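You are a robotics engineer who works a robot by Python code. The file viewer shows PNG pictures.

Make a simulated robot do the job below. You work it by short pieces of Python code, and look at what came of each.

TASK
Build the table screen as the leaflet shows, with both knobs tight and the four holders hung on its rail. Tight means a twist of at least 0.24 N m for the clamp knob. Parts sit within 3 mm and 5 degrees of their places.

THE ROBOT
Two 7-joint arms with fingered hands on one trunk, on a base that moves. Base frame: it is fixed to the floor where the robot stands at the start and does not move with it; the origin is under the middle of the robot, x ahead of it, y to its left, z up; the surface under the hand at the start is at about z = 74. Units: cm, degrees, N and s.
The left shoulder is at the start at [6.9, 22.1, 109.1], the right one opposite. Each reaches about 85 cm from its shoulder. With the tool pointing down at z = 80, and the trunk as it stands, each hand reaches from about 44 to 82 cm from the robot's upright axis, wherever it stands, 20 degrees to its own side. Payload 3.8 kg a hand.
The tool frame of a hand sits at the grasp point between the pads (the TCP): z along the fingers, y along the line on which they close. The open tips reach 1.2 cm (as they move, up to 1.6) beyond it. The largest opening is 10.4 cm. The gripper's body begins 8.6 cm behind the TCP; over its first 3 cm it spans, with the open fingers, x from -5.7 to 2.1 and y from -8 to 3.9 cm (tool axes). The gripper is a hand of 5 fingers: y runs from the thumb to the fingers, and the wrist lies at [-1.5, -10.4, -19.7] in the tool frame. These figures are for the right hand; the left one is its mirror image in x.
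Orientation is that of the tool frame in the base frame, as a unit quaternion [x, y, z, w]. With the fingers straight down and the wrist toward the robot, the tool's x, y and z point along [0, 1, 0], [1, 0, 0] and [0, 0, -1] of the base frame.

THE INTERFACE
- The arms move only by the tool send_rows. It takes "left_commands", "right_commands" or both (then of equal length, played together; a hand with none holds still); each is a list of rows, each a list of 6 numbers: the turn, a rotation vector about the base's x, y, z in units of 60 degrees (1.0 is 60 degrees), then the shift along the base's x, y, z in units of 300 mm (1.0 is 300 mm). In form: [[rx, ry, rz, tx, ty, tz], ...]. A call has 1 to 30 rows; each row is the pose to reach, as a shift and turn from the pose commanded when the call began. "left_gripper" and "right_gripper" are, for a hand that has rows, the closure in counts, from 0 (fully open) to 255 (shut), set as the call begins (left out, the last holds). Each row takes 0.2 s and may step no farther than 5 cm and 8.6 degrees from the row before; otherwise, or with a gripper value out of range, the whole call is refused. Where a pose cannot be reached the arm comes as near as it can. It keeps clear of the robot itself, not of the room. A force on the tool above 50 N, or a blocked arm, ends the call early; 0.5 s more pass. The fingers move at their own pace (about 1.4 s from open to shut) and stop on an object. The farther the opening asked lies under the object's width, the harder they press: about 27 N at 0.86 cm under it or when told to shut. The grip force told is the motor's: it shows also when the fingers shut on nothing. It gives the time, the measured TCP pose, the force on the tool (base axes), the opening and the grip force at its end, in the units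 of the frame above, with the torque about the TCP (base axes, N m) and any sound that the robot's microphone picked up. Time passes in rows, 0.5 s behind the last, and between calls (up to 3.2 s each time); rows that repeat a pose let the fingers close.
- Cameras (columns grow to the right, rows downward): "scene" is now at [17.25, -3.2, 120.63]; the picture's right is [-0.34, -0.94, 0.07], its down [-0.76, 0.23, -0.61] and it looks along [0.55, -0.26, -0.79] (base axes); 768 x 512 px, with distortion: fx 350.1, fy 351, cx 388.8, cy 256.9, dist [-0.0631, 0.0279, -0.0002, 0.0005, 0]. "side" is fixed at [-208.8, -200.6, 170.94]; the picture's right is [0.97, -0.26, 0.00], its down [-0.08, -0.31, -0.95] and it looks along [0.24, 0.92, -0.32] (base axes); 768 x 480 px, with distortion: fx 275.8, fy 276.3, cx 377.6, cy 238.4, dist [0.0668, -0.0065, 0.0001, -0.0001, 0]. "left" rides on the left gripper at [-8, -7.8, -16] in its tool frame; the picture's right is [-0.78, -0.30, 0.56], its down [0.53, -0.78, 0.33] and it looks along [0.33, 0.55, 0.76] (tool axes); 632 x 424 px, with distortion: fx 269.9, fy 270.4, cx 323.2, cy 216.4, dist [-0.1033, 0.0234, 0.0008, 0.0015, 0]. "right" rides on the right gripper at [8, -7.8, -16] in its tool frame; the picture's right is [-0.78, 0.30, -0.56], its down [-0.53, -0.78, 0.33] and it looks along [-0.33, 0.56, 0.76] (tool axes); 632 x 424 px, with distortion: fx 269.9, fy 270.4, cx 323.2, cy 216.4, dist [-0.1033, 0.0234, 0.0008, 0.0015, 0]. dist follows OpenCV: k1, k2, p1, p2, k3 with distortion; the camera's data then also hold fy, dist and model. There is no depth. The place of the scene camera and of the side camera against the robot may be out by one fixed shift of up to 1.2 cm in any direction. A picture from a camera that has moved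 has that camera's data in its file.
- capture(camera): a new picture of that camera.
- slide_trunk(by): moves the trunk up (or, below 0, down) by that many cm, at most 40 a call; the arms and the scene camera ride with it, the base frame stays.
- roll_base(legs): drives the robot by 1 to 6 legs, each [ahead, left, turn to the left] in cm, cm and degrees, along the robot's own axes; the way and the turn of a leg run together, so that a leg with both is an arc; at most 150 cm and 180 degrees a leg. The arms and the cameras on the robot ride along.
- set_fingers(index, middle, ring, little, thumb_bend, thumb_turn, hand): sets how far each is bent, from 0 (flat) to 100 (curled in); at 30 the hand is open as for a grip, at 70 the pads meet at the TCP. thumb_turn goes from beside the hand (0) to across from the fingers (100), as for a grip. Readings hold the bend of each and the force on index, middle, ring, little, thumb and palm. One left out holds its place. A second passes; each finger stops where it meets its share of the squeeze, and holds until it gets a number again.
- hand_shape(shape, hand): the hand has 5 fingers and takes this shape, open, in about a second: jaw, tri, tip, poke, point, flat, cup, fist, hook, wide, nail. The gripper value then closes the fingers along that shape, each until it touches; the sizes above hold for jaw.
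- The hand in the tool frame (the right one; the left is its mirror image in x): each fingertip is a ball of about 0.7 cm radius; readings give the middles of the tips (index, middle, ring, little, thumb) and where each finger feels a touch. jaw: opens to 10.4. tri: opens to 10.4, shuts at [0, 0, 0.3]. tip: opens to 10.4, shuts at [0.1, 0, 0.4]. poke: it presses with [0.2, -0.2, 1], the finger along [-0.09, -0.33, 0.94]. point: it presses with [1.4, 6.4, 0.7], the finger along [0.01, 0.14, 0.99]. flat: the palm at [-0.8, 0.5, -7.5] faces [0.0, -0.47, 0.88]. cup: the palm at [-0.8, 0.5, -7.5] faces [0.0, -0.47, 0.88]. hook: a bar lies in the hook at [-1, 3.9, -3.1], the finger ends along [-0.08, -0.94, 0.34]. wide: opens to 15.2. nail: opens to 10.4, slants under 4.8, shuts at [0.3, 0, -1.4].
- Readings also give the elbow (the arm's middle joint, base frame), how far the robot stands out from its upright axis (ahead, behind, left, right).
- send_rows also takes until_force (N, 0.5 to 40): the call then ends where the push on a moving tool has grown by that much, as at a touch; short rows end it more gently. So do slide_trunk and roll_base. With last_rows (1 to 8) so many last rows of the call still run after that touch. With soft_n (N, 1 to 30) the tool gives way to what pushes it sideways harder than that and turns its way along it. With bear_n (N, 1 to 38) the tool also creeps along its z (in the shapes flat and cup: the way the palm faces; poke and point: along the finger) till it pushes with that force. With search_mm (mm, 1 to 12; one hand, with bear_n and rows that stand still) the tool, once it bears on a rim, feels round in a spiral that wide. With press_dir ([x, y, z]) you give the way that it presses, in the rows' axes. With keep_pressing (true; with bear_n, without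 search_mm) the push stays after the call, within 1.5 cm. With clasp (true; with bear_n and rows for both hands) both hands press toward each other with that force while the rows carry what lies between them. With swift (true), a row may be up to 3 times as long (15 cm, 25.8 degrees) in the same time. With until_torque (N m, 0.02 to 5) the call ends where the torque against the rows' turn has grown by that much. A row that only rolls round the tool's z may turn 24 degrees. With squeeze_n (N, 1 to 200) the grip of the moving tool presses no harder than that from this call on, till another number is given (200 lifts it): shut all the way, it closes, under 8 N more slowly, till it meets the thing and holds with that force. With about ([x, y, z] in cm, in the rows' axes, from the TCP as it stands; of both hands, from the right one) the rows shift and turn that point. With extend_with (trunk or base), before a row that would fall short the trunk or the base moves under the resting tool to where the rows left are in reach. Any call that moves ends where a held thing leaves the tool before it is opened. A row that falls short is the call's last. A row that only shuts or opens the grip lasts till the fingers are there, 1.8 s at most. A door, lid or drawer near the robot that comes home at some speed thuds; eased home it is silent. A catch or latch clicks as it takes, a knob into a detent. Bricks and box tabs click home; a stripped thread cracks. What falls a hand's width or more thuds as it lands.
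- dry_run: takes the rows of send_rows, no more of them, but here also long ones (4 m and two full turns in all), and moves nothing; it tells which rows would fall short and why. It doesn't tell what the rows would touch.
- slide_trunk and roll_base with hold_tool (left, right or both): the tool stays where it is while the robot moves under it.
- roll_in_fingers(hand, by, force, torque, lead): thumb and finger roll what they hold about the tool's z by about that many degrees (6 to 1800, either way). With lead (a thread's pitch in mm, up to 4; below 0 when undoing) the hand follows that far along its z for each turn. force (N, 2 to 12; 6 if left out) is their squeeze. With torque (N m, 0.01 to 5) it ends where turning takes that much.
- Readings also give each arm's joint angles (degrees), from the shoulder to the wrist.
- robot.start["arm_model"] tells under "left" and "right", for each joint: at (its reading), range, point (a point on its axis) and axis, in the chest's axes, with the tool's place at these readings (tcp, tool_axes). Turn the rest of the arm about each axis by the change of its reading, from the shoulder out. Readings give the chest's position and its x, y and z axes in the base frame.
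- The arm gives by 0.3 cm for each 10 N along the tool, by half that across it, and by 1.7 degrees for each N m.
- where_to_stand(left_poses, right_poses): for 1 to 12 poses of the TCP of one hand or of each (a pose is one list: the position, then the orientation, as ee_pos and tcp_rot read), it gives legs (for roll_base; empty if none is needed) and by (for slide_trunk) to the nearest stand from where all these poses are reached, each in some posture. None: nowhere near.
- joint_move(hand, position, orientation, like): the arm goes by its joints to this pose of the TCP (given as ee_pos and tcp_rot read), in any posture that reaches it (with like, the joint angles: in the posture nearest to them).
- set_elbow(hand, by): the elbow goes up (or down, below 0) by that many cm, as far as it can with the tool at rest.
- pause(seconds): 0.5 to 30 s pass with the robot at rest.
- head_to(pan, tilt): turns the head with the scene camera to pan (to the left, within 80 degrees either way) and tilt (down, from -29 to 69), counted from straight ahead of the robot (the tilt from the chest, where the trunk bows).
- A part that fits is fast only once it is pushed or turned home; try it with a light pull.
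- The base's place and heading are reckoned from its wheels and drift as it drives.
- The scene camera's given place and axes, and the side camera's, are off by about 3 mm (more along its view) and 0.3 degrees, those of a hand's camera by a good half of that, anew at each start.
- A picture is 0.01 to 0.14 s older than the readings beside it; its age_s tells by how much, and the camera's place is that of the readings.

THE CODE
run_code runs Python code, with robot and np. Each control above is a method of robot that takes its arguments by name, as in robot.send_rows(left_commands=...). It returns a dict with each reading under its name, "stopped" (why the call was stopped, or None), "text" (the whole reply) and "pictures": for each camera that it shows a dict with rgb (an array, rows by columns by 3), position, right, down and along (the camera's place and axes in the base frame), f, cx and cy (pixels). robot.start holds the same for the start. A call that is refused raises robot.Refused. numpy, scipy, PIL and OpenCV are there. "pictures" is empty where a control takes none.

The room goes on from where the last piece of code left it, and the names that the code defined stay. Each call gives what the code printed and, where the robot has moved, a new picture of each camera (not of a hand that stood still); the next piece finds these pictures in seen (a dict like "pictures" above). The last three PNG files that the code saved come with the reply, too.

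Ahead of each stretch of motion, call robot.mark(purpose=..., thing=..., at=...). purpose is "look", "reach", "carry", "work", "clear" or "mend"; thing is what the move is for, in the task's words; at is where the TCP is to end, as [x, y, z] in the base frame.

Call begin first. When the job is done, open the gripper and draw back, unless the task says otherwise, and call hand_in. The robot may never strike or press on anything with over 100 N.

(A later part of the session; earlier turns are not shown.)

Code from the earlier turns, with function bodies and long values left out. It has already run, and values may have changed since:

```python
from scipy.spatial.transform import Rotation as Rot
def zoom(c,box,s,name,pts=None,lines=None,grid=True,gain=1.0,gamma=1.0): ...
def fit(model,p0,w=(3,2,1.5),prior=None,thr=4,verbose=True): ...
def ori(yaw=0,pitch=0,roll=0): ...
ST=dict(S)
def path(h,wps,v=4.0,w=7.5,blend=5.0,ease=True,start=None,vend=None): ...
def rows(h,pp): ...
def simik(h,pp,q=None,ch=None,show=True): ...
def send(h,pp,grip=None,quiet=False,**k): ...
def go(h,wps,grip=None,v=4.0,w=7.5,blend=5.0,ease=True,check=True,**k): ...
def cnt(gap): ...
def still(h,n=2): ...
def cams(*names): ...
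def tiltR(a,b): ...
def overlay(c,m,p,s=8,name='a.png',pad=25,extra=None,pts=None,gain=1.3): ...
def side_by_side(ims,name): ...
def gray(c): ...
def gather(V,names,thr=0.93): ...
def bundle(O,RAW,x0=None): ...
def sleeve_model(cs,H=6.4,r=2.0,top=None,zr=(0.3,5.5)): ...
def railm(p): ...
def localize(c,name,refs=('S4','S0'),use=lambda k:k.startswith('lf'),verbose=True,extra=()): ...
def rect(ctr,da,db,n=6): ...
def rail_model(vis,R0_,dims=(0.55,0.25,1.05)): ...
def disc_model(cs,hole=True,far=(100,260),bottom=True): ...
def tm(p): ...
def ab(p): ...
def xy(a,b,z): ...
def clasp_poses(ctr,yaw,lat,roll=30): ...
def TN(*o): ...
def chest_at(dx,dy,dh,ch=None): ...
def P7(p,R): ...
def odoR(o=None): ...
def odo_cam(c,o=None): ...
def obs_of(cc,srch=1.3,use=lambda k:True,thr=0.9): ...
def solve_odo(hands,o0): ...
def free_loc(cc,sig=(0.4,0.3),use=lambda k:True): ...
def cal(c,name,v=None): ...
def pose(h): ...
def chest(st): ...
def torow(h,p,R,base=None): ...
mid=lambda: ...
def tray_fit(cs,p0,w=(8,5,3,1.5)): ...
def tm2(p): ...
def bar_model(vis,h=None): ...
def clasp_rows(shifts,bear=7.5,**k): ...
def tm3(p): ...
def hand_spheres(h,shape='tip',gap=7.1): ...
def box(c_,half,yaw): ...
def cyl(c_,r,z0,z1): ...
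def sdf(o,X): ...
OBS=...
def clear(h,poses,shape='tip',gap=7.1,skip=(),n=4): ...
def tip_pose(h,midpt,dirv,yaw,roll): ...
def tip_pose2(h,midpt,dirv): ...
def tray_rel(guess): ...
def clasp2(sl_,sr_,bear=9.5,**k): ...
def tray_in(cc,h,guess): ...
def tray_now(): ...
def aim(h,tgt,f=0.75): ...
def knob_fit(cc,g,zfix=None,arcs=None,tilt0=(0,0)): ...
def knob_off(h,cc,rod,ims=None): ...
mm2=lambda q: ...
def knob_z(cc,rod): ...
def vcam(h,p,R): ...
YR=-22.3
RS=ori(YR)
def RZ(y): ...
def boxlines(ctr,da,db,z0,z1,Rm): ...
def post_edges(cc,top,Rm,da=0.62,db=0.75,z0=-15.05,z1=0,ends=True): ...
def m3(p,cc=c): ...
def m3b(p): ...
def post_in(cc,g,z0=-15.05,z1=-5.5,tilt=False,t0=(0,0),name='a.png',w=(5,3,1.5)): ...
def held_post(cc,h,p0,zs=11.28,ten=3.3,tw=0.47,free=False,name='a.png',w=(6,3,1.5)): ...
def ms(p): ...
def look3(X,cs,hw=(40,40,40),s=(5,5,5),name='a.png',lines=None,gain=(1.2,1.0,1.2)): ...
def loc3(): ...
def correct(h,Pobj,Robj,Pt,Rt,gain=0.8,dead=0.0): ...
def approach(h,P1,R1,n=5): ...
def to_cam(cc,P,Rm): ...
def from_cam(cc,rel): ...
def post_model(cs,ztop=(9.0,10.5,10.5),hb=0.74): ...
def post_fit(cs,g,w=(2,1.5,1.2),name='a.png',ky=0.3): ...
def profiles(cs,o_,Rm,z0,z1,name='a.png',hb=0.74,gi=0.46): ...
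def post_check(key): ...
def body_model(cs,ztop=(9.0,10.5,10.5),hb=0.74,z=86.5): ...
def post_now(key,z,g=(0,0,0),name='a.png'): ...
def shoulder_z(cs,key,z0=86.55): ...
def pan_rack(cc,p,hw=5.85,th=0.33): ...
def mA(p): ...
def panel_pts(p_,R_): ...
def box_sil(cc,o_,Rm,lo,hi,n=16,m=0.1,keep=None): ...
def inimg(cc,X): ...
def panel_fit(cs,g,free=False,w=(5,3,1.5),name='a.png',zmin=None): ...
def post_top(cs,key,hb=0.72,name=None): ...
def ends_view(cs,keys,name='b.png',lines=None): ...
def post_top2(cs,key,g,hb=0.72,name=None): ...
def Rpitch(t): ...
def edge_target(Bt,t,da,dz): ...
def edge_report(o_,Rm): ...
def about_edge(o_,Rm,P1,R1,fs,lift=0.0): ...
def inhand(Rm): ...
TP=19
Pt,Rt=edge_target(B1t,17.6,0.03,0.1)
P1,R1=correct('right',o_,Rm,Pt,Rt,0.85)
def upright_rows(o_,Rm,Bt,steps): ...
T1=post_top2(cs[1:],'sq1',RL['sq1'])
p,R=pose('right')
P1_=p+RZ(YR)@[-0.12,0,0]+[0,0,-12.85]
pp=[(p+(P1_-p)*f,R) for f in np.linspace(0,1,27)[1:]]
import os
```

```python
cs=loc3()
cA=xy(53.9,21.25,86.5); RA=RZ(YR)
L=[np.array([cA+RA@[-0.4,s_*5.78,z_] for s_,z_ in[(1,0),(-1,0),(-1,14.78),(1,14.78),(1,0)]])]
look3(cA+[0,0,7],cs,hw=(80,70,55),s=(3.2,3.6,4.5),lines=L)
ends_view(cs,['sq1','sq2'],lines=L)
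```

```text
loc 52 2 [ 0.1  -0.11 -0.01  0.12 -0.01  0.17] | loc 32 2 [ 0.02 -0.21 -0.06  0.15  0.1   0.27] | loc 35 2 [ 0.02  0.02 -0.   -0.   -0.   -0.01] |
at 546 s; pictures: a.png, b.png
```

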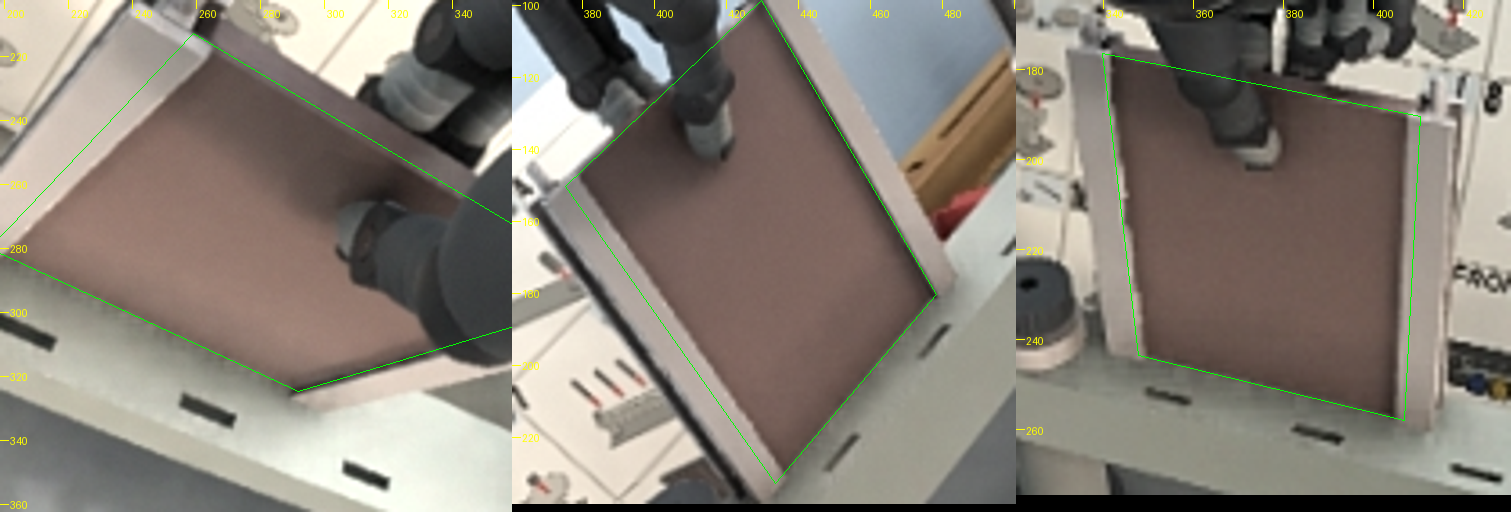

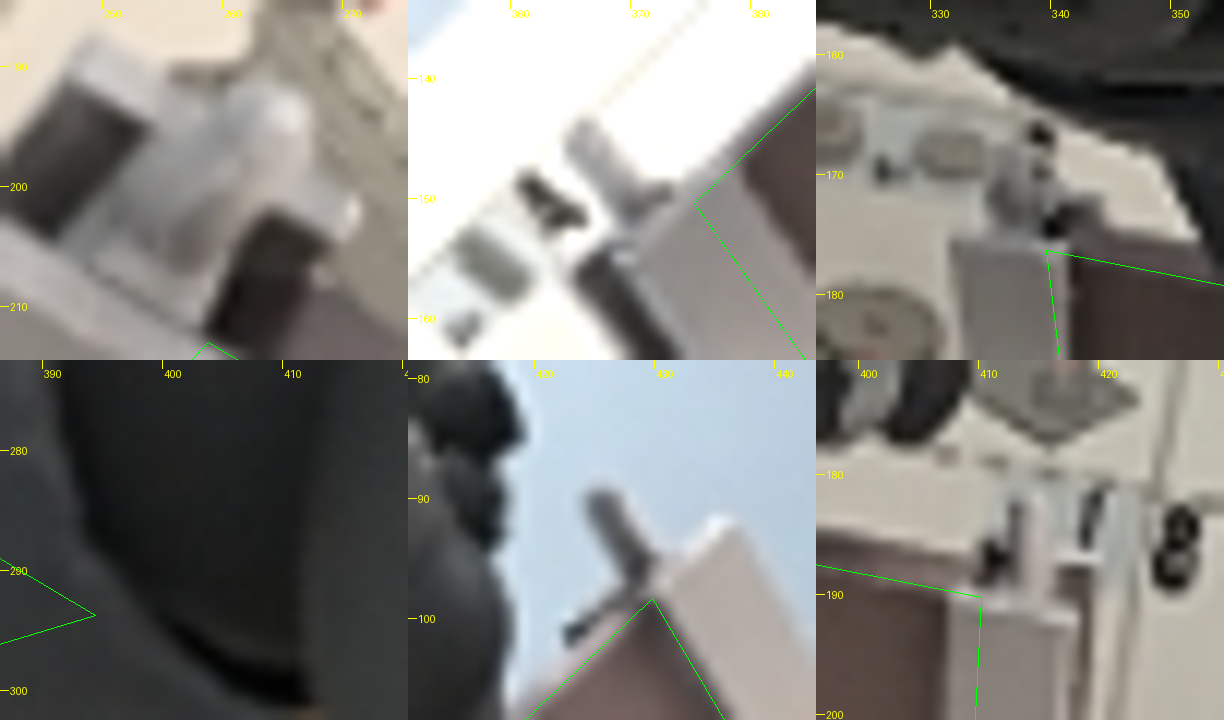

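```python
zoom(cs[0],(60,0,440,260),3.5,'a.png',grid=False)
sc=cs[2]
print(OBS['panB'], ab(OBS['panB'][1]))
zoom(sc,(600,190,740,300),7,'b.png')
```

```text
('box', array([ 58.07, -60.59,  83.5 ]), array([0.35, 5.9 , 5.75]), array([[ 0.93,  0.37,  0.  ],
       [-0.37,  0.93, -0.  ],
       [-0.  ,  0.  ,  1.  ]])) [ 76.99 -33.4   83.5 ]
at 546 s; pictures: a.png, b.png
```

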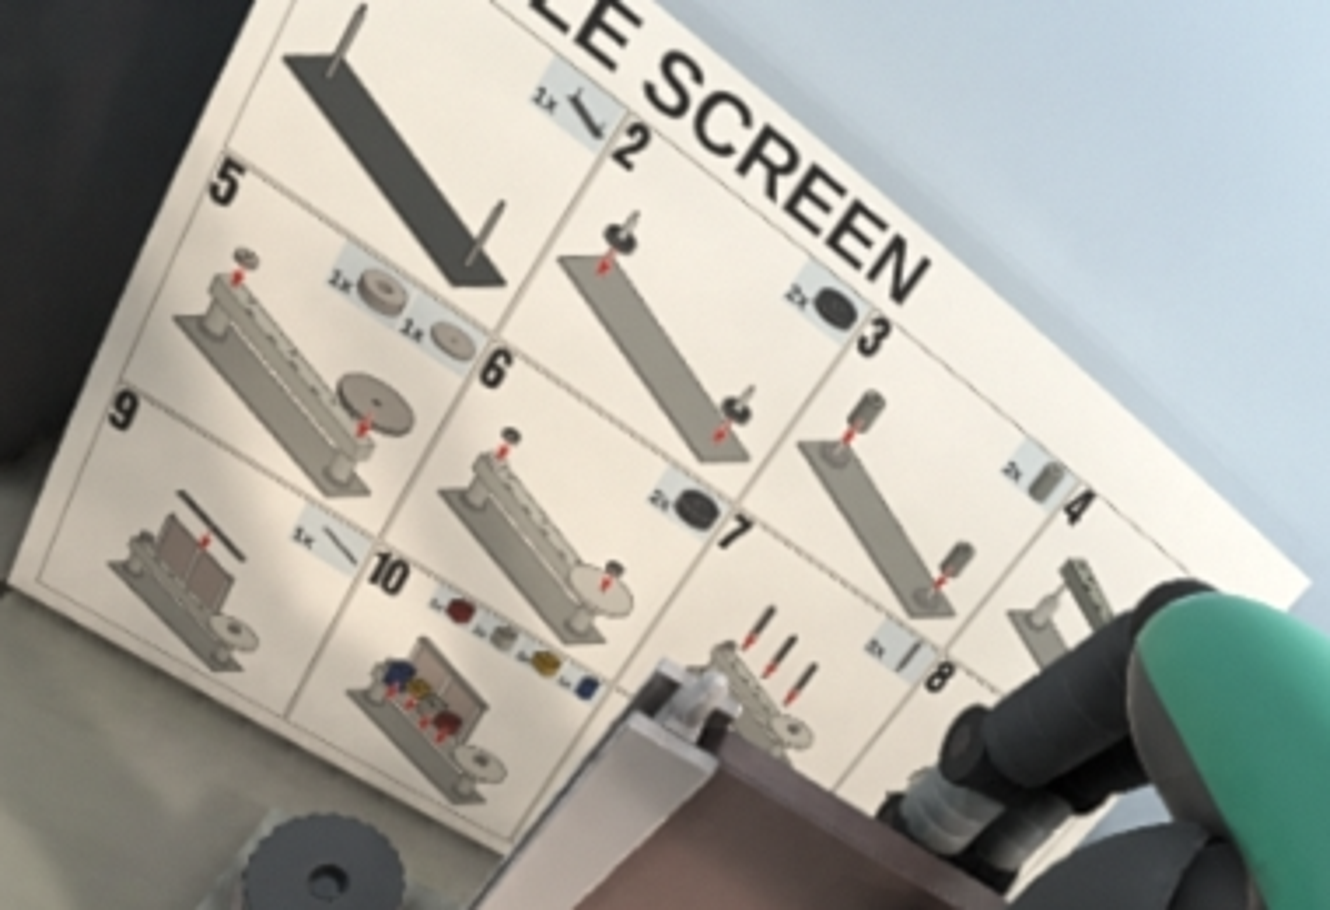

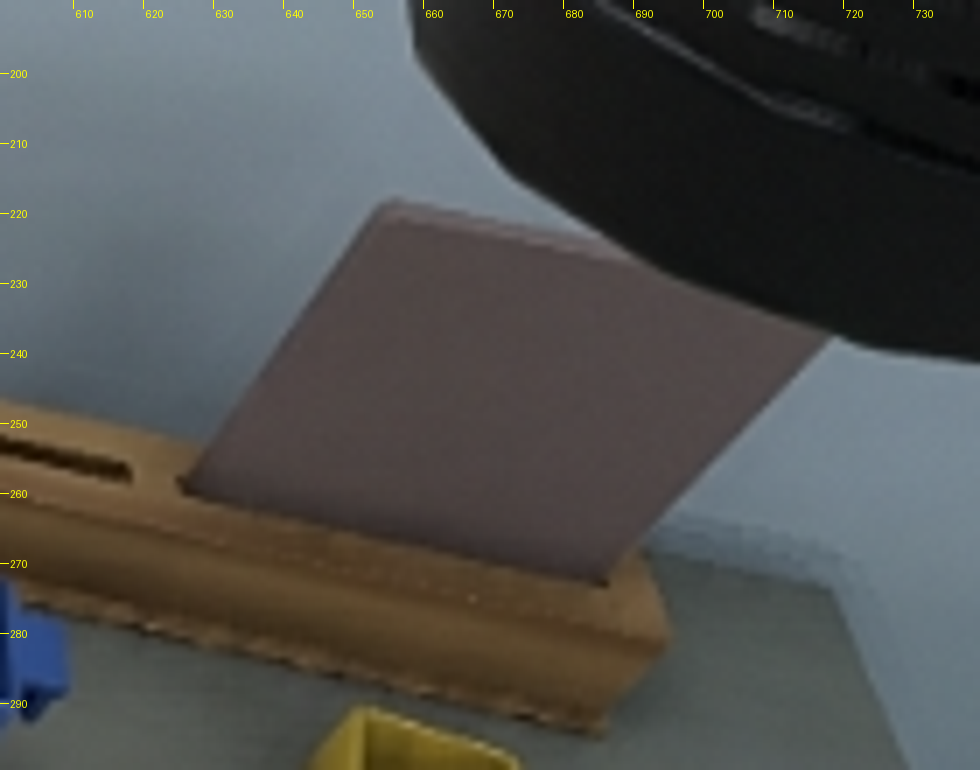

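```python
OBS['panA']=box(xy(53.9,21.25,93.9),[0.4,5.78,7.4],YR)
p,R=pose('right')
PB=np.array([58.07,-60.59,89.25]); RB=ori(-21.8)
wps=[(p+[0,0,7.5],R),(xy(62,-6,107),RS),(PB+[0,0,7.5],RB),(PB+[0,0,2.6],RB)]
pp=path('right',wps,v=4.5,blend=5)
print(len(pp),robot.dry_run(right_commands=rows('right',pp))['text'])
print(clear('right',pp[3:],'tri',4,n=6))
print(clear('right',[(PB+[0,0,-2.15],RB)],'tri',3,n=6))
simik('right',pp+[(PB+[0,0,-2.15],RB)])
```

```text
18 every row is in reach
right fingertips at the last pose, as now bent (base frame): [[58.8, -60.2, 91.6], [58.3, -61.8, 91.5], [56.9, -62.9, 98.4], [56.4, -63.9, 99.0], [57.5, -60.6, 91.7]]
[('wall', (2.5, 13)), ('panB', (2.5, 40)), ('P2', (2.8, 40)), ('P3', (3.2, 40)), ('panA', (4.7, 40)), ('rack', (12.9, 40))]
[('panB', (0.9, 26)), ('wall', (2.7, 33)), ('rack', (8.2, 40)), ('yellow', (10.0, 40)), ('yellow_hook', (11.1, 40)), ('blue_hook', (15.0, 40))]
right q [ 81.  57. -93.  44.  90. -38.   8.] elbow [ 18. -46. 115.] err 0.0 0.0 worst 0.02
at 546 s; pictures: scene, side
```

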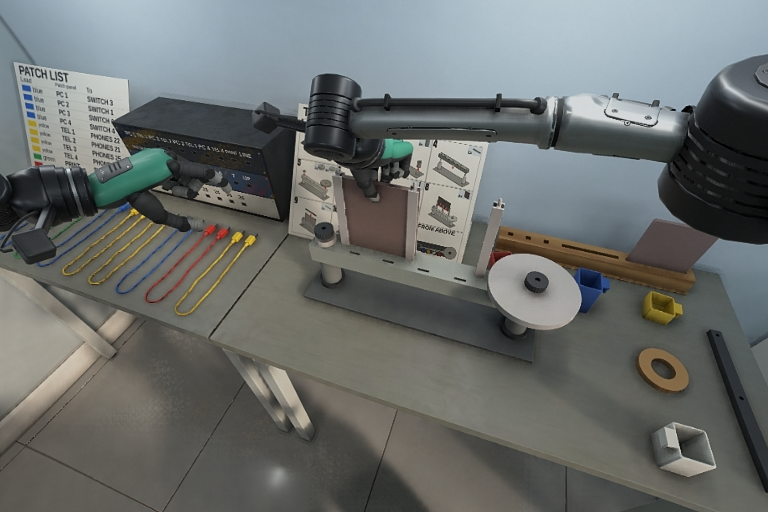

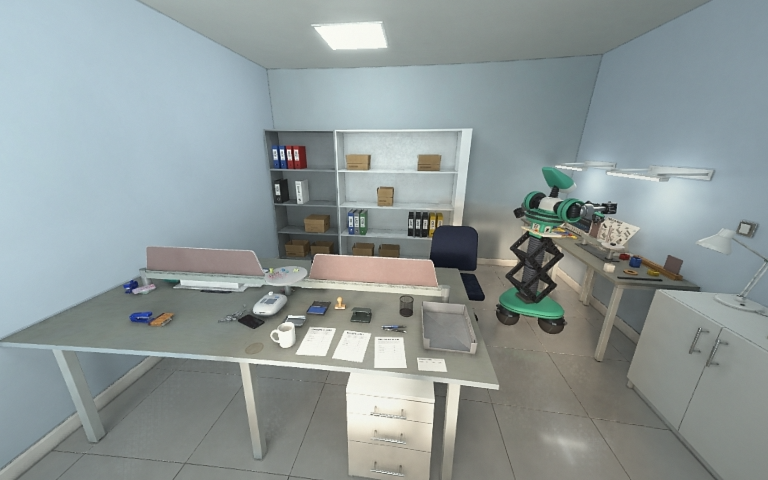

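```python
robot.mark(purpose='clear',thing='first panel',at=[float(x) for x in p+[0,0,7.5]])
r=send('right',[(p,R),(p,R),(p+[0,0,0.4],R),(p+[0,0,1.6],R),(p+[0,0,3.6],R)],grip=cnt(3.6))
assert r['stopped'] is None
robot.mark(purpose='reach',thing='second panel',at=[float(x) for x in PB+[0,0,2.6]])
r=go('right',[(p+[0,0,8.0],R),(xy(62,-6,107),RS),(PB+[0,0,7.5],RB),(PB+[0,0,2.6],RB)],v=4.5,blend=5)
```

```text
t 548.7 stopped: None
  right [ 57.58  -1.27 102.89] z [ 0.12 -0.06 -0.99] y [ 0.9  -0.41  0.14] F [-0.4, -1.0, 0.1] M [-0.02, 0.02, 0.0] gap 3.53 grip 0.0 ff [0.0, 0.0, 0.0, 0.0, 0.1, 0.0]
   q [102.4, 11.1, -96.5, 84.7, 52.8, -89.6, 95.5] tips [[0.78, 2.53, 0.38], [-0.89, 2.55, 0.48], [-2.54, -0.7, -5.55], [-3.51, -0.81, -6.23], [-0.02, -2.59, 0.33]]
   right joints allow a turn about the tool's z of : [70.0, -150.0]
t 552.7 stopped: None
  right [ 58.12 -60.53  91.85] z [ 0. -0. -1.] y [ 0.93 -0.37  0.  ] F [0.7, -0.6, -1.2] M [-0.01, -0.02, -0.01] gap 3.53 grip 0.0 ff [0.0, 0.0, 0.1, 0.0, 0.0, 0.1]
   q [85.6, 59.9, -91.4, 48.9, 86.7, -43.0, 10.0] tips [[0.78, 2.53, 0.38], [-0.89, 2.55, 0.48], [-2.54, -0.7, -5.55], [-3.51, -0.81, -6.23], [-0.02, -2.59, 0.33]]
   right joints allow a turn about the tool's z of : [70.0, -20.0]
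at 553 s; pictures: scene, right, side
```

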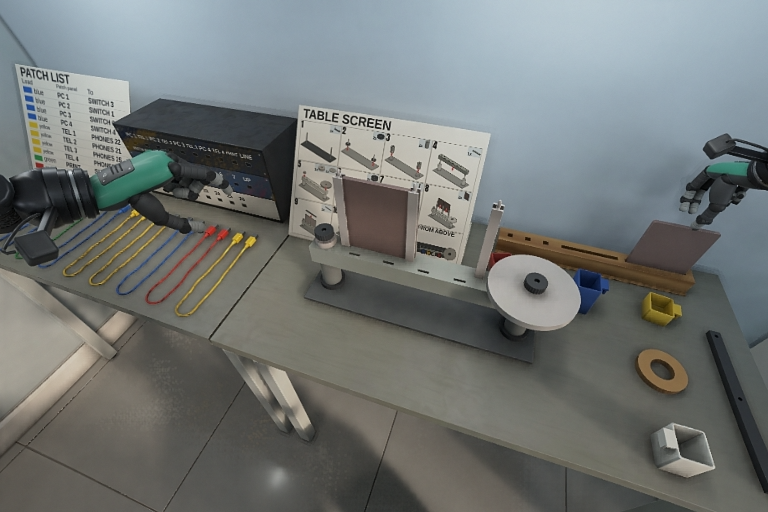

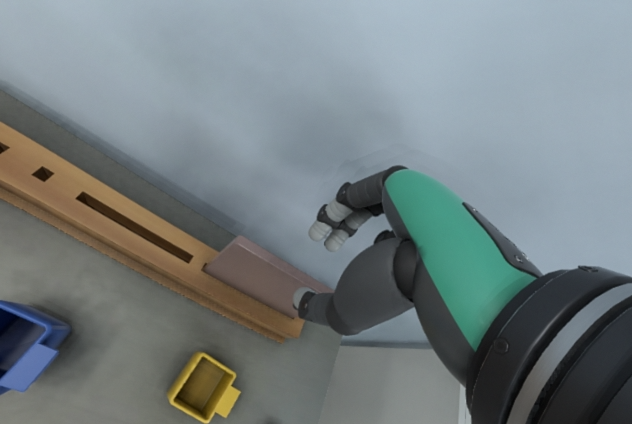

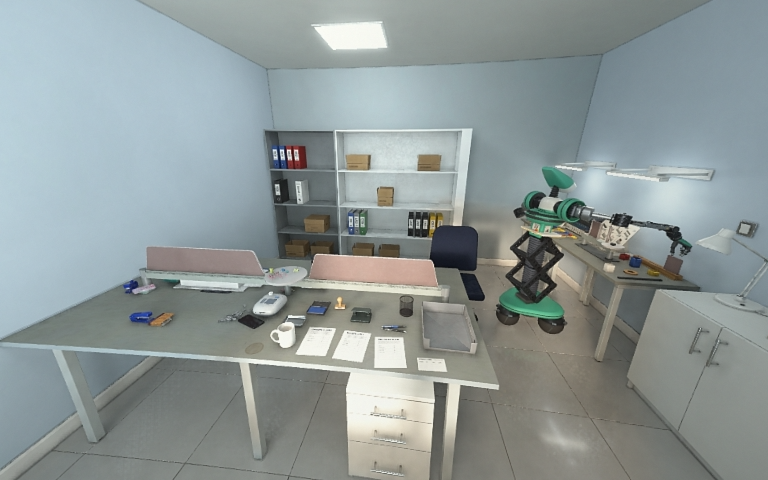

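```python
rc,sc=cams('right','scene')
def mB(p):
    o_=np.array([p[0],p[1],p[2]]); Rm=RZ(p[3])@Rot.from_euler('y',p[4],degrees=True).as_matrix(); L=[]
    for cc in (rc,sc):
        for key,X in box_sil(cc,o_,Rm,[-0.4,-5.78,-11.0],[0.4,5.78,0],n=20,m=0.06):
            if key[0]==0: continue
            if key[0]==1 and key[2]==0: continue
            if cc is rc and key[0]==2 and key[2]==0: continue
            if cc is rc and key[0]==1: X=X[9:]
            L.append((cc,X))
    return L
q=fit(mB,[58.07,-60.59,89.25,-21.8,0],w=(5,3,1.5),thr=3,prior=lambda q:[(q[2]-89.25)*3,(q[4])*0.3])
side_by_side([overlay(cc,mB,q,s=5,name=None,pad=12) for cc in (rc,sc)],'a.png')
```

```text
fit [ 57.98 -60.74  89.17 -22.34  -0.17] n 91 med 0.09
at 553 s; pictures: a.png
```

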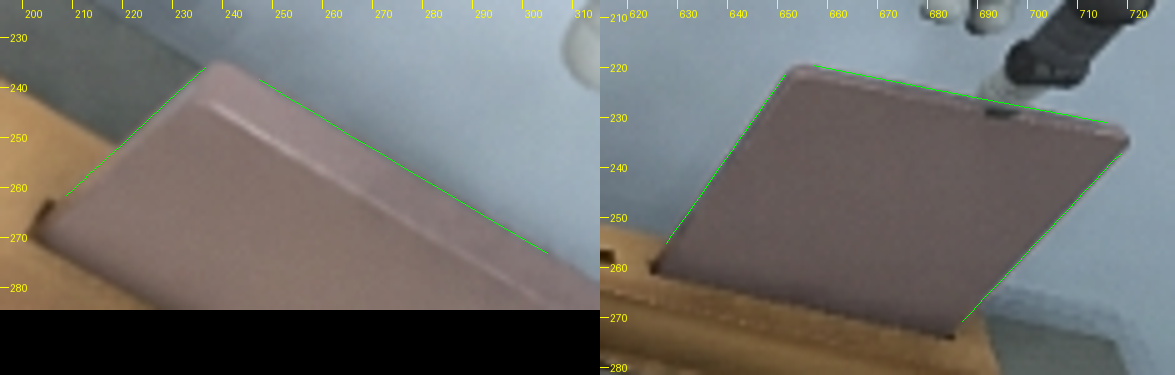

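```python
G=np.array([57.98,-60.74,87.1])+RZ(YR)@[0.05,0,0]
robot.mark(purpose='reach',thing='second panel',at=[float(x) for x in G])
r=send('right',approach('right',np.r_[aim('right',G,0.85),G[2]],RS,5),grip=cnt(2.6),until_force=6)
assert r['stopped'] is None
r=send('right',still('right',1),grip=255,squeeze_n=8)
```

```text
t 555.0 stopped: None
  right [ 58.25 -60.59  86.99] z [ 0.  0. -1.] y [ 0.92 -0.38  0.  ] F [0.5, 1.3, 1.0] M [-0.01, 0.0, 0.03] gap 2.69 grip 0.0 ff [0.1, 0.0, 0.1, 0.0, 0.0, 0.0]
   q [79.6, 56.5, -90.2, 43.7, 88.5, -38.0, 8.4] tips [[0.81, 2.05, 0.4], [-0.81, 2.04, 0.35], [-2.54, -0.7, -5.55], [-3.51, -0.81, -6.23], [0.06, -2.06, 0.25]]
   right joints allow a turn about the tool's z of : [60.0, -10.0]
t 556.5 stopped: None
  right [ 58.24 -60.59  87.03] z [ 0.  0. -1.] y [ 0.92 -0.38  0.  ] F [0.2, 0.7, -0.4] M [0.0, 0.02, -0.02] gap 0.38 grip 8.1 ff [1.4, 0.3, 0.0, 0.1, 1.6, 0.0]
   q [79.7, 56.5, -90.2, 43.8, 88.4, -38.0, 8.4] tips [[0.82, 0.74, 0.31], [-0.88, 0.85, 0.31], [-2.54, -0.7, -5.55], [-3.51, -0.81, -6.23], [-0.02, -1.42, 0.25]]
   left_mean force : [-0.1, 0.15, 0.08]
   right_mean force : [-0.05, -0.24, 0.06]
   right_touch : [[0.94, 0.18, 0.45], None, None, None, [-0.06, -0.72, 0.31]]
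   right joints allow a turn about the tool's z of : [60.0, -10.0]
at 557 s; pictures: scene, right, side
```

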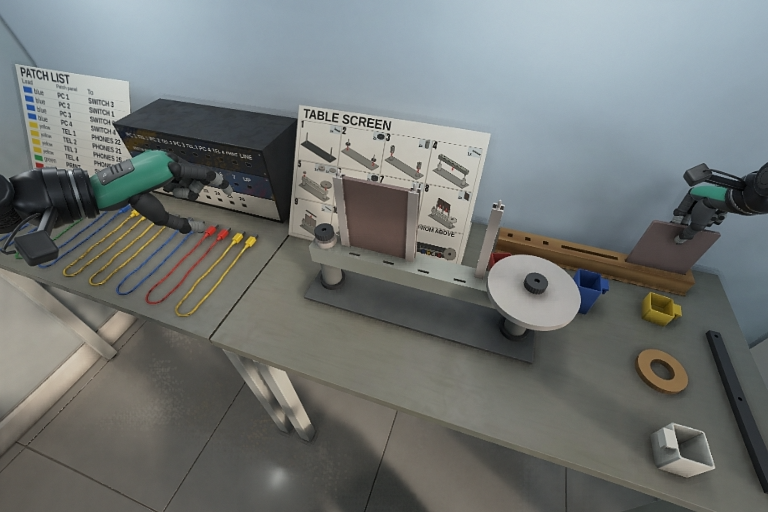

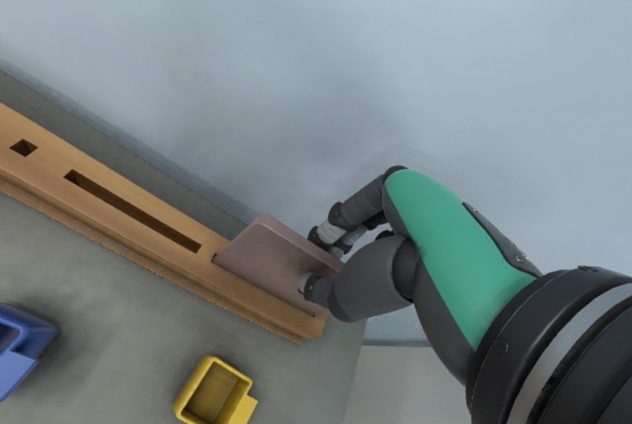

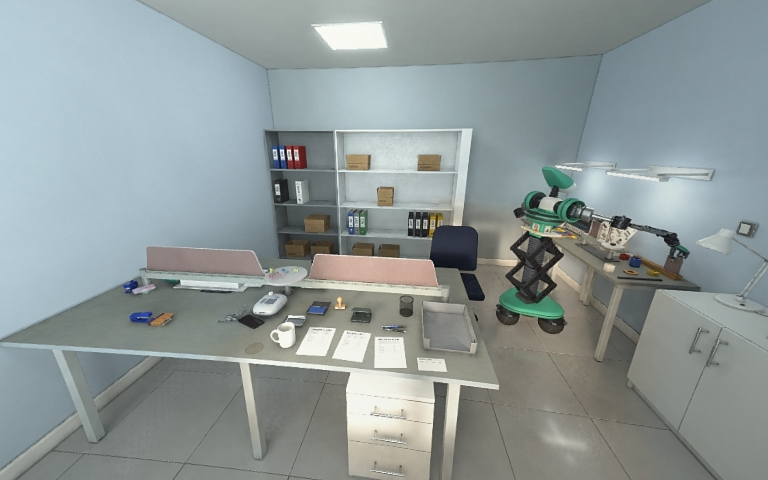

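```python
p,R=pose('right')
robot.mark(purpose='carry',thing='second panel',at=[float(x) for x in p+[0,0,5.8]])
d=RZ(YR)@[-0.1,0,0]
r=send('right',[(p+d*min(1,z/0.6)+[0,0,z],R) for z in(0.1,0.4,0.9,1.5,2.1,2.7,3.3,3.9,4.5,5.1,5.8)],until_force=6)
```

```text
t 559.7 stopped: None
  right [ 58.3  -60.47  92.85] z [ 0.  0. -1.] y [ 0.92 -0.38  0.  ] F [0.3, 0.5, -0.2] M [0.01, 0.0, -0.01] gap 0.16 grip 8.1 ff [4.2, 4.1, 0.0, 0.0, 8.2, 0.0]
   q [88.3, 60.4, -93.7, 50.3, 86.5, -43.8, 11.8] tips [[0.82, 0.74, 0.31], [-0.89, 0.7, 0.36], [-2.46, -0.51, -6.54], [-3.72, -0.65, -6.98], [-0.02, -1.17, 0.31]]
   right_touch : [[0.9, 0.2, 0.39], [-0.88, 0.18, 0.39], None, None, [0.04, -0.67, 0.3]]
   right joints allow a turn about the tool's z of : [70.0, -30.0]
at 560 s; pictures: scene, right, side
```

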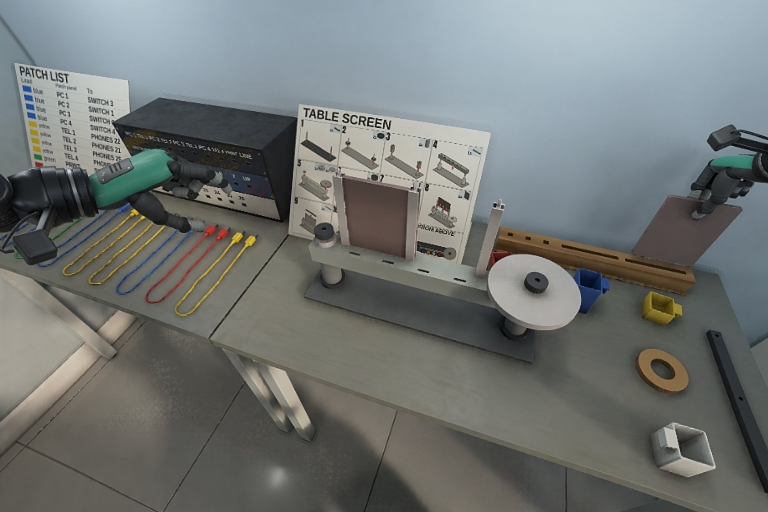

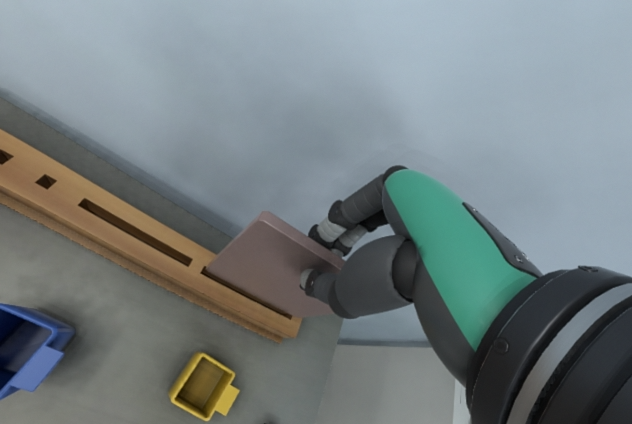

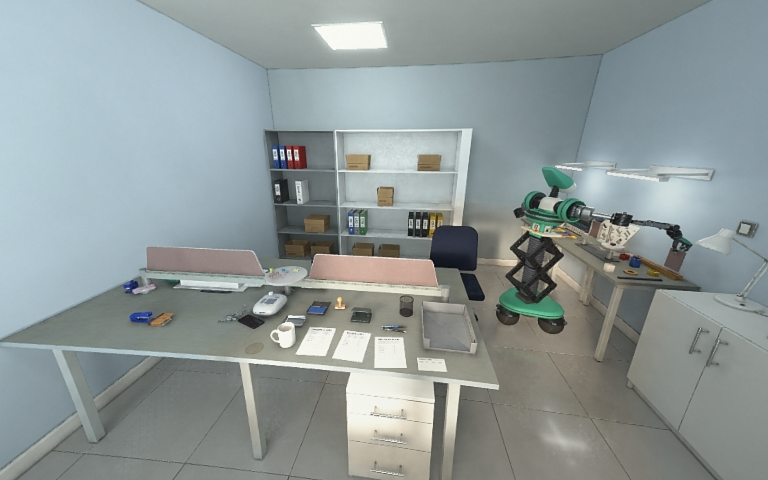

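```python
print('old Bt',ab(Bt),TP)
OBS.pop('panB',None)
Bt=xy(53.97,8.77,101.45); TP=18
ot,Rt=edge_target(Bt,TP,0,2.3)
T1=ot+Rt@[0.2,0.24,12.64]; R1=ori(YR,25)
p,R=pose('right')
wps=[(xy(70,-22,113),ori(YR,8)),(T1+xy(0.5,-7,3.0),ori(YR,22)),(T1+[0,0,2.0],R1),(T1,R1)]
pp=path('right',wps,v=3.5,blend=5)
print(len(pp),robot.dry_run(right_commands=rows('right',pp))['text'])
simik('right',pp)
# panel sweep
best={}
for P_,R_ in pp:
    pit=np.degrees(np.arcsin(R_[2,1])); Rp=Rpitch(pit*0.72)
    X=np.array([P_+Rp@[-0.2,-0.24+y,-12.64+z] for y in np.linspace(-5.8,5.8,13) for z in (0,3,7,11,14.8)])
    for k,o in OBS.items():
        d=sdf(o,X).min()
        if d<best.get(k,(99,))[0]: best[k]=(round(d,1),ab(P_).round(1))
print(sorted(best.items(),key=lambda x:x[1][0])[:5]); print(T1,ab(T1))
```

```text
Traceback (most recent call last):
  File "code179", line 1, in <module>
    print('old Bt',ab(Bt),TP)
                      ^^
NameError: name 'Bt' is not defined
at 560 s; pictures: none, as the robot has not moved
```

```python
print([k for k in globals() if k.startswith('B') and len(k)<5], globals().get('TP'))
OBS.pop('panB',None)
Bt=xy(53.97,8.77,101.45); TPB=18
ot,Rt=edge_target(Bt,TPB,0,2.3)
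T1=ot+Rt@[0.2,0.24,12.64]; R1=ori(YR,25)
p,R=pose('right')
wps=[(xy(70,-22,113),ori(YR,8)),(T1+xy(0.5,-7,3.0),ori(YR,22)),(T1+[0,0,2.0],R1),(T1,R1)]
pp=path('right',wps,v=3.5,blend=5)
print(len(pp),robot.dry_run(right_commands=rows('right',pp))['text'])
simik('right',pp)
best={}
for P_,R_ in pp:
    pit=np.degrees(np.arcsin(R_[2,1])); Rp=Rpitch(pit*0.72)
    X=np.array([P_+Rp@[-0.2,-0.24+y,-12.64+z] for y in np.linspace(-5.8,5.8,13) for z in (0,3,7,11,14.8)])
    for k,o in OBS.items():
        d=sdf(o,X).min()
        if d<best.get(k,(99,))[0]: best[k]=(round(d,1),ab(P_).round(1))
print(sorted(best.items(),key=lambda x:x[1][0])[:5]); print(T1,ab(T1))
```

```text
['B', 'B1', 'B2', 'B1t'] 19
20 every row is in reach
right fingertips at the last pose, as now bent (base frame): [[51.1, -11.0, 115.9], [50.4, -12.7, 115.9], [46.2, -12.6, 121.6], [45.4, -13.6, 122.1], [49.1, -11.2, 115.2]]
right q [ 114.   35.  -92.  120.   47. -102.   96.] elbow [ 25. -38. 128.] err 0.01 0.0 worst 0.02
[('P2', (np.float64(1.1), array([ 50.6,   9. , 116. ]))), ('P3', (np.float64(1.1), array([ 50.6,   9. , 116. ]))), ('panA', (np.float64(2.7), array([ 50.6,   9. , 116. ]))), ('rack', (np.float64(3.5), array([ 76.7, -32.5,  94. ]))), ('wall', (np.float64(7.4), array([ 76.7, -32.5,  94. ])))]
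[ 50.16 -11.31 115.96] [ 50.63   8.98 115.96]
at 560 s; pictures: scene, side
```

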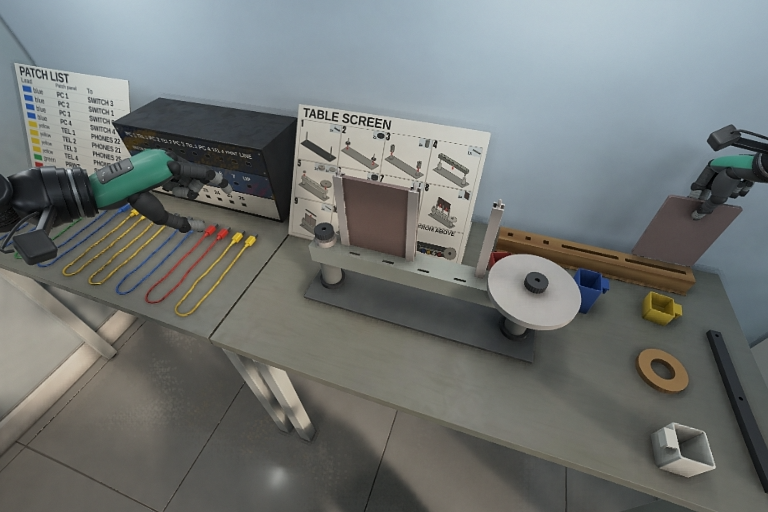

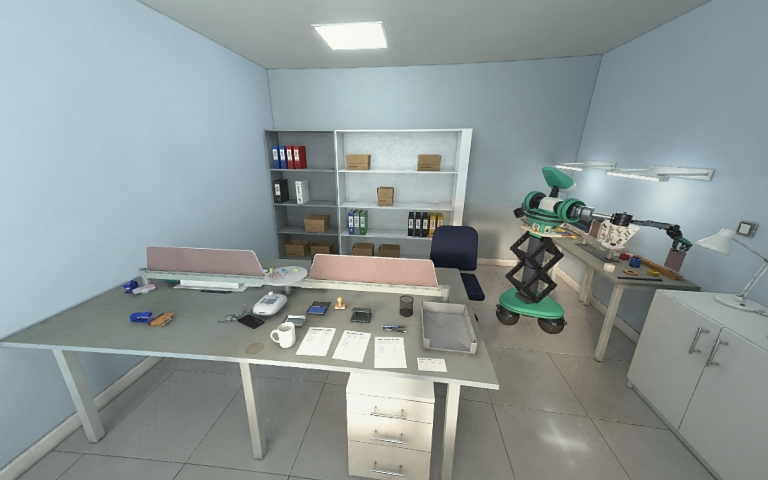

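```python
robot.mark(purpose='carry',thing='second panel',at=[float(x) for x in T1])
r=send('right',pp)
cs=loc3()
p,R=pose('right'); g0=p+Rt@[-0.2,-0.24,-12.64]
look3(g0,cs,hw=(70,60,50),s=(3.5,4,5),lines=[np.array([g0+Rt@[-0.4,s_*5.78,z_] for s_,z_ in[(1,0),(-1,0),(-1,14.78),(1,14.78),(1,0)]])])
```

```text
t 564.1 stopped: None
  right [ 49.96 -11.46 115.9 ] z [ 0.39 -0.16 -0.91] y [ 0.84 -0.34  0.42] F [-0.3, 0.0, -1.1] M [0.01, -0.03, 0.0] gap 0.22 grip 8.0 ff [4.6, 3.9, 0.0, 0.1, 8.7, 0.0]
   q [113.7, 35.2, -90.6, 120.3, 46.8, -102.6, 95.0] tips [[0.86, 0.64, 0.46], [-0.89, 0.7, 0.36], [-2.46, -0.51, -6.54], [-3.72, -0.65, -6.98], [-0.02, -1.17, 0.31]]
   right_touch : [[0.77, 0.24, 0.43], [-0.97, 0.2, 0.34], None, None, [-0.02, -0.58, 0.39]]
   right joints allow a turn about the tool's z of : [100.0, -250.0]
loc 53 2 [ 0.18 -0.12 -0.17 -0.06  0.1   0.1 ] | loc 33 2 [ 0.06 -0.16 -0.08  0.11  0.1   0.21] | loc 45 2 [ 0.01  0.04 -0.01 -0.01 -0.   -0.01] | 
at 564 s; pictures: scene, right, side, a.png
```

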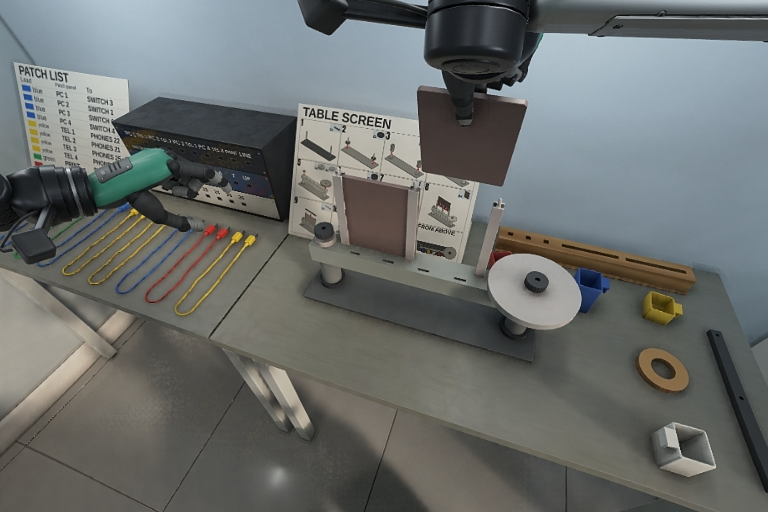

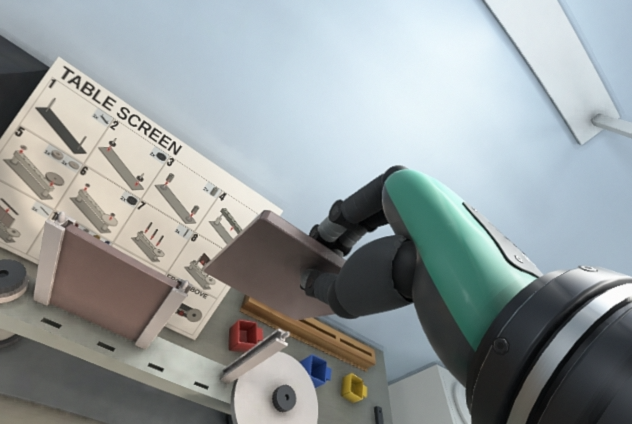

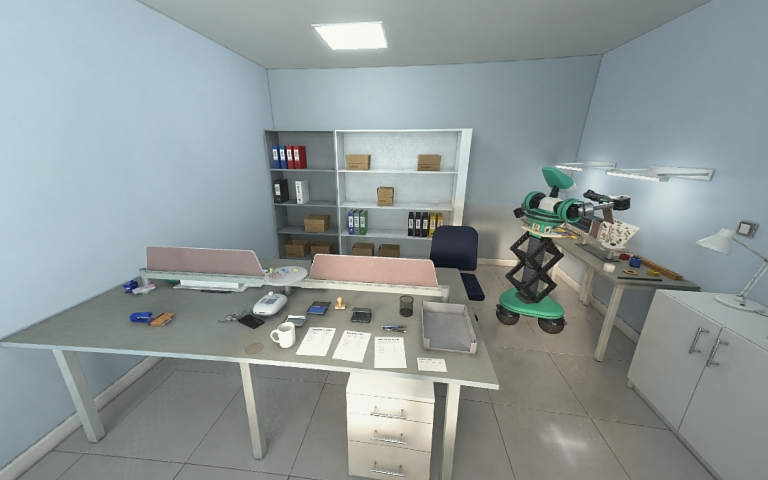

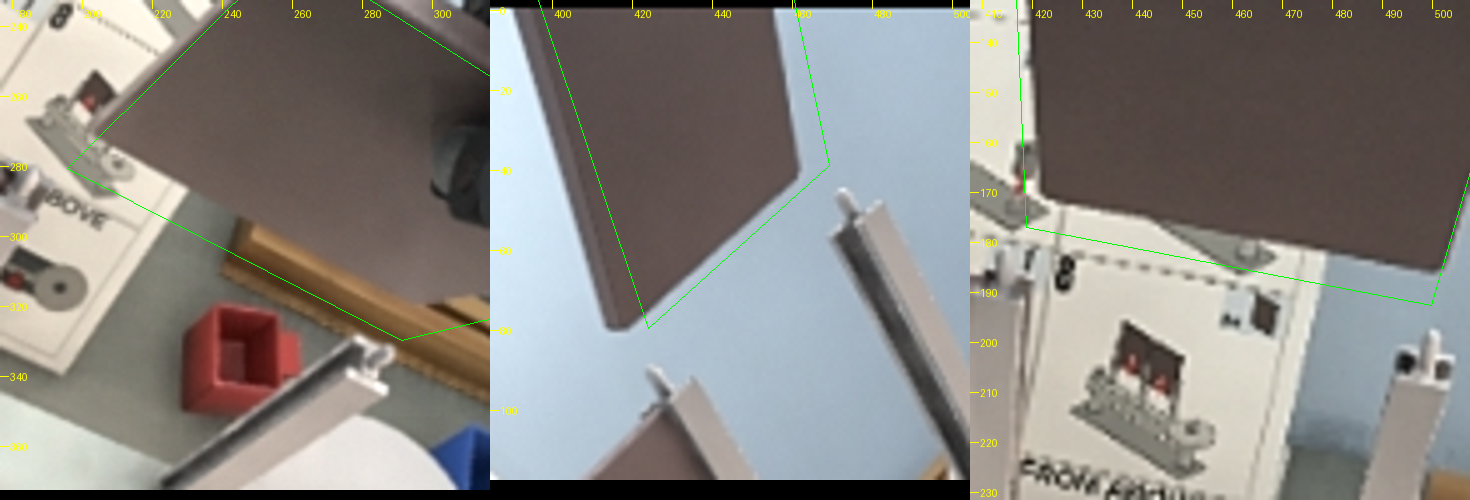

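```python
def gvec(o_,Rm):
    M=Rm@RZ(YR).T; z=M[:,2]; ax=np.cross([0,0,1],z); ang=np.degrees(np.arcsin(np.linalg.norm(ax))); rv=ax/(np.linalg.norm(ax)+1e-12)*ang
    yw=np.degrees(Rot.from_matrix(tiltR(rv[0],rv[1]).T@M).as_rotvec()[2]); return np.r_[o_,rv[0],rv[1],yw]
Rg=Rpitch(23.5); g0=p+Rg@[-0.2,-0.24,-12.64]
q,o_,Rm=panel_fit(cs,gvec(g0,Rg)); edge_report(o_,Rm); inhand(Rm)
for key,g in(('sq2',xy(53.88,15.03,101.45)),('sq3',xy(54.05,2.5,101.45))):
    try: print(key,post_top2(cs[1:],key,g))
    except Exception as e: print(e)
```

```text
fit [ 54.34 -13.61 104.09  -8.08 -20.31   0.36   5.81   0.4   14.78] n 179 med 0.15
bottom L [ 55.29  14.29 104.1 ] R [ 55.46   2.67 104.08] up [-21.33  -0.4   53.18] yaw 0.36003574326446336
front edge L [ 54.91  14.26 103.95] R [ 55.09   2.7  103.94]
in hand (roll,pitch,yaw) [ 0.55  3.03 -0.19]
sq2 top [ 53.87  15.01 101.45] base [54.02 14.95 86.5 ]
sq2 [ 55.49  -7.01 101.45]
sq3 top [ 54.06   2.51 101.45] base [54.13  2.53 86.5 ]
sq3 [ 50.82 -18.61 101.45]
at 564 s; pictures: a.png
```

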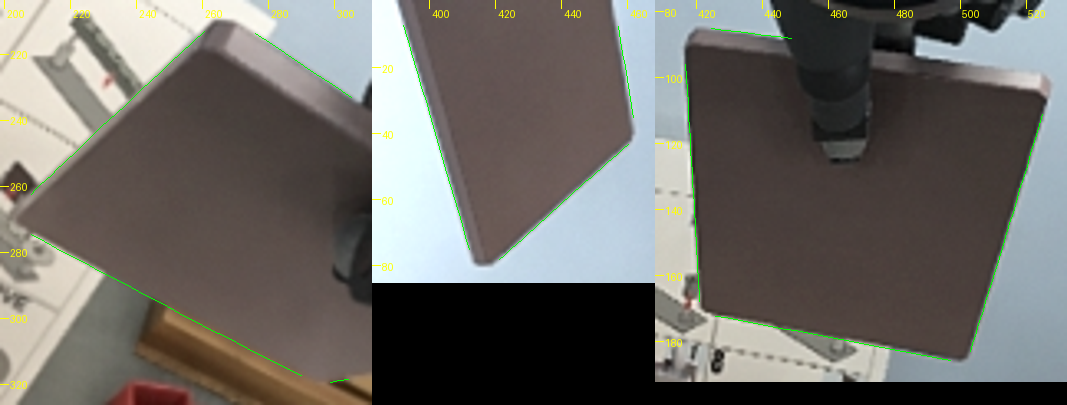

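```python
Bt=xy(53.965,8.76,101.45); TPB=21
def edge_t(da,dz,t=None):
    Rt=Rot.from_euler('z',0.35,degrees=True).as_matrix()@Rpitch(t or TPB); return Bt+RZ(YR)@[da,0,dz]+Rt@[0.4,0,0],Rt
ot,Rt=edge_t(0,1.35)
P1_,R1_=correct('right',o_,Rm,ot,Rt,gain=0.9)
robot.mark(purpose='carry',thing='second panel',at=[float(x) for x in P1_])
r=send('right',approach('right',P1_,R1_,4),until_force=2.5)
cs=loc3(); q,o_,Rm=panel_fit(cs,gvec(ot,Rt)); edge_report(o_,Rm); inhand(Rm)
```

```text
t 565.2 stopped: None
  right [ 49.39 -10.94 114.9 ] z [ 0.38 -0.16 -0.91] y [ 0.85 -0.34  0.41] F [-0.7, 0.2, -1.4] M [-0.01, 0.0, 0.01] gap 0.22 grip 8.4 ff [4.5, 4.0, 0.0, 0.0, 8.7, 0.0]
   q [112.6, 34.6, -90.9, 121.4, 46.5, -103.5, 96.6] tips [[0.86, 0.64, 0.46], [-0.89, 0.7, 0.36], [-2.46, -0.51, -6.54], [-3.72, -0.65, -6.98], [-0.02, -1.17, 0.31]]
   right_touch : [[0.83, 0.21, 0.45], [-0.83, 0.21, 0.41], None, None, [-0.02, -0.61, 0.41]]
   right joints allow a turn about the tool's z of : [80.0, -250.0]
loc 54 2 [-0.02 -0.19 -0.13  0.04 -0.02  0.09] | loc 33 2 [ 0.04 -0.15 -0.1   0.11  0.08  0.21] | loc 43 2 [-0.    0.03  0.01 -0.   -0.   -0.01] | 
fit [ 53.6  -13.07 102.93  -7.82 -20.07   0.62   5.79   0.4   14.78] n 177 med 0.18
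bottom L [ 54.36  14.48 102.94] R [ 54.59   2.9  102.91] up [-21.03  -0.55  53.3 ] yaw 0.6213193509180566
front edge L [ 53.99  14.46 102.8 ] R [ 54.22   2.91 102.77]
in hand (roll,pitch,yaw) [0.76 2.76 0.09]
at 565 s; pictures: scene, right, side, a.png
```

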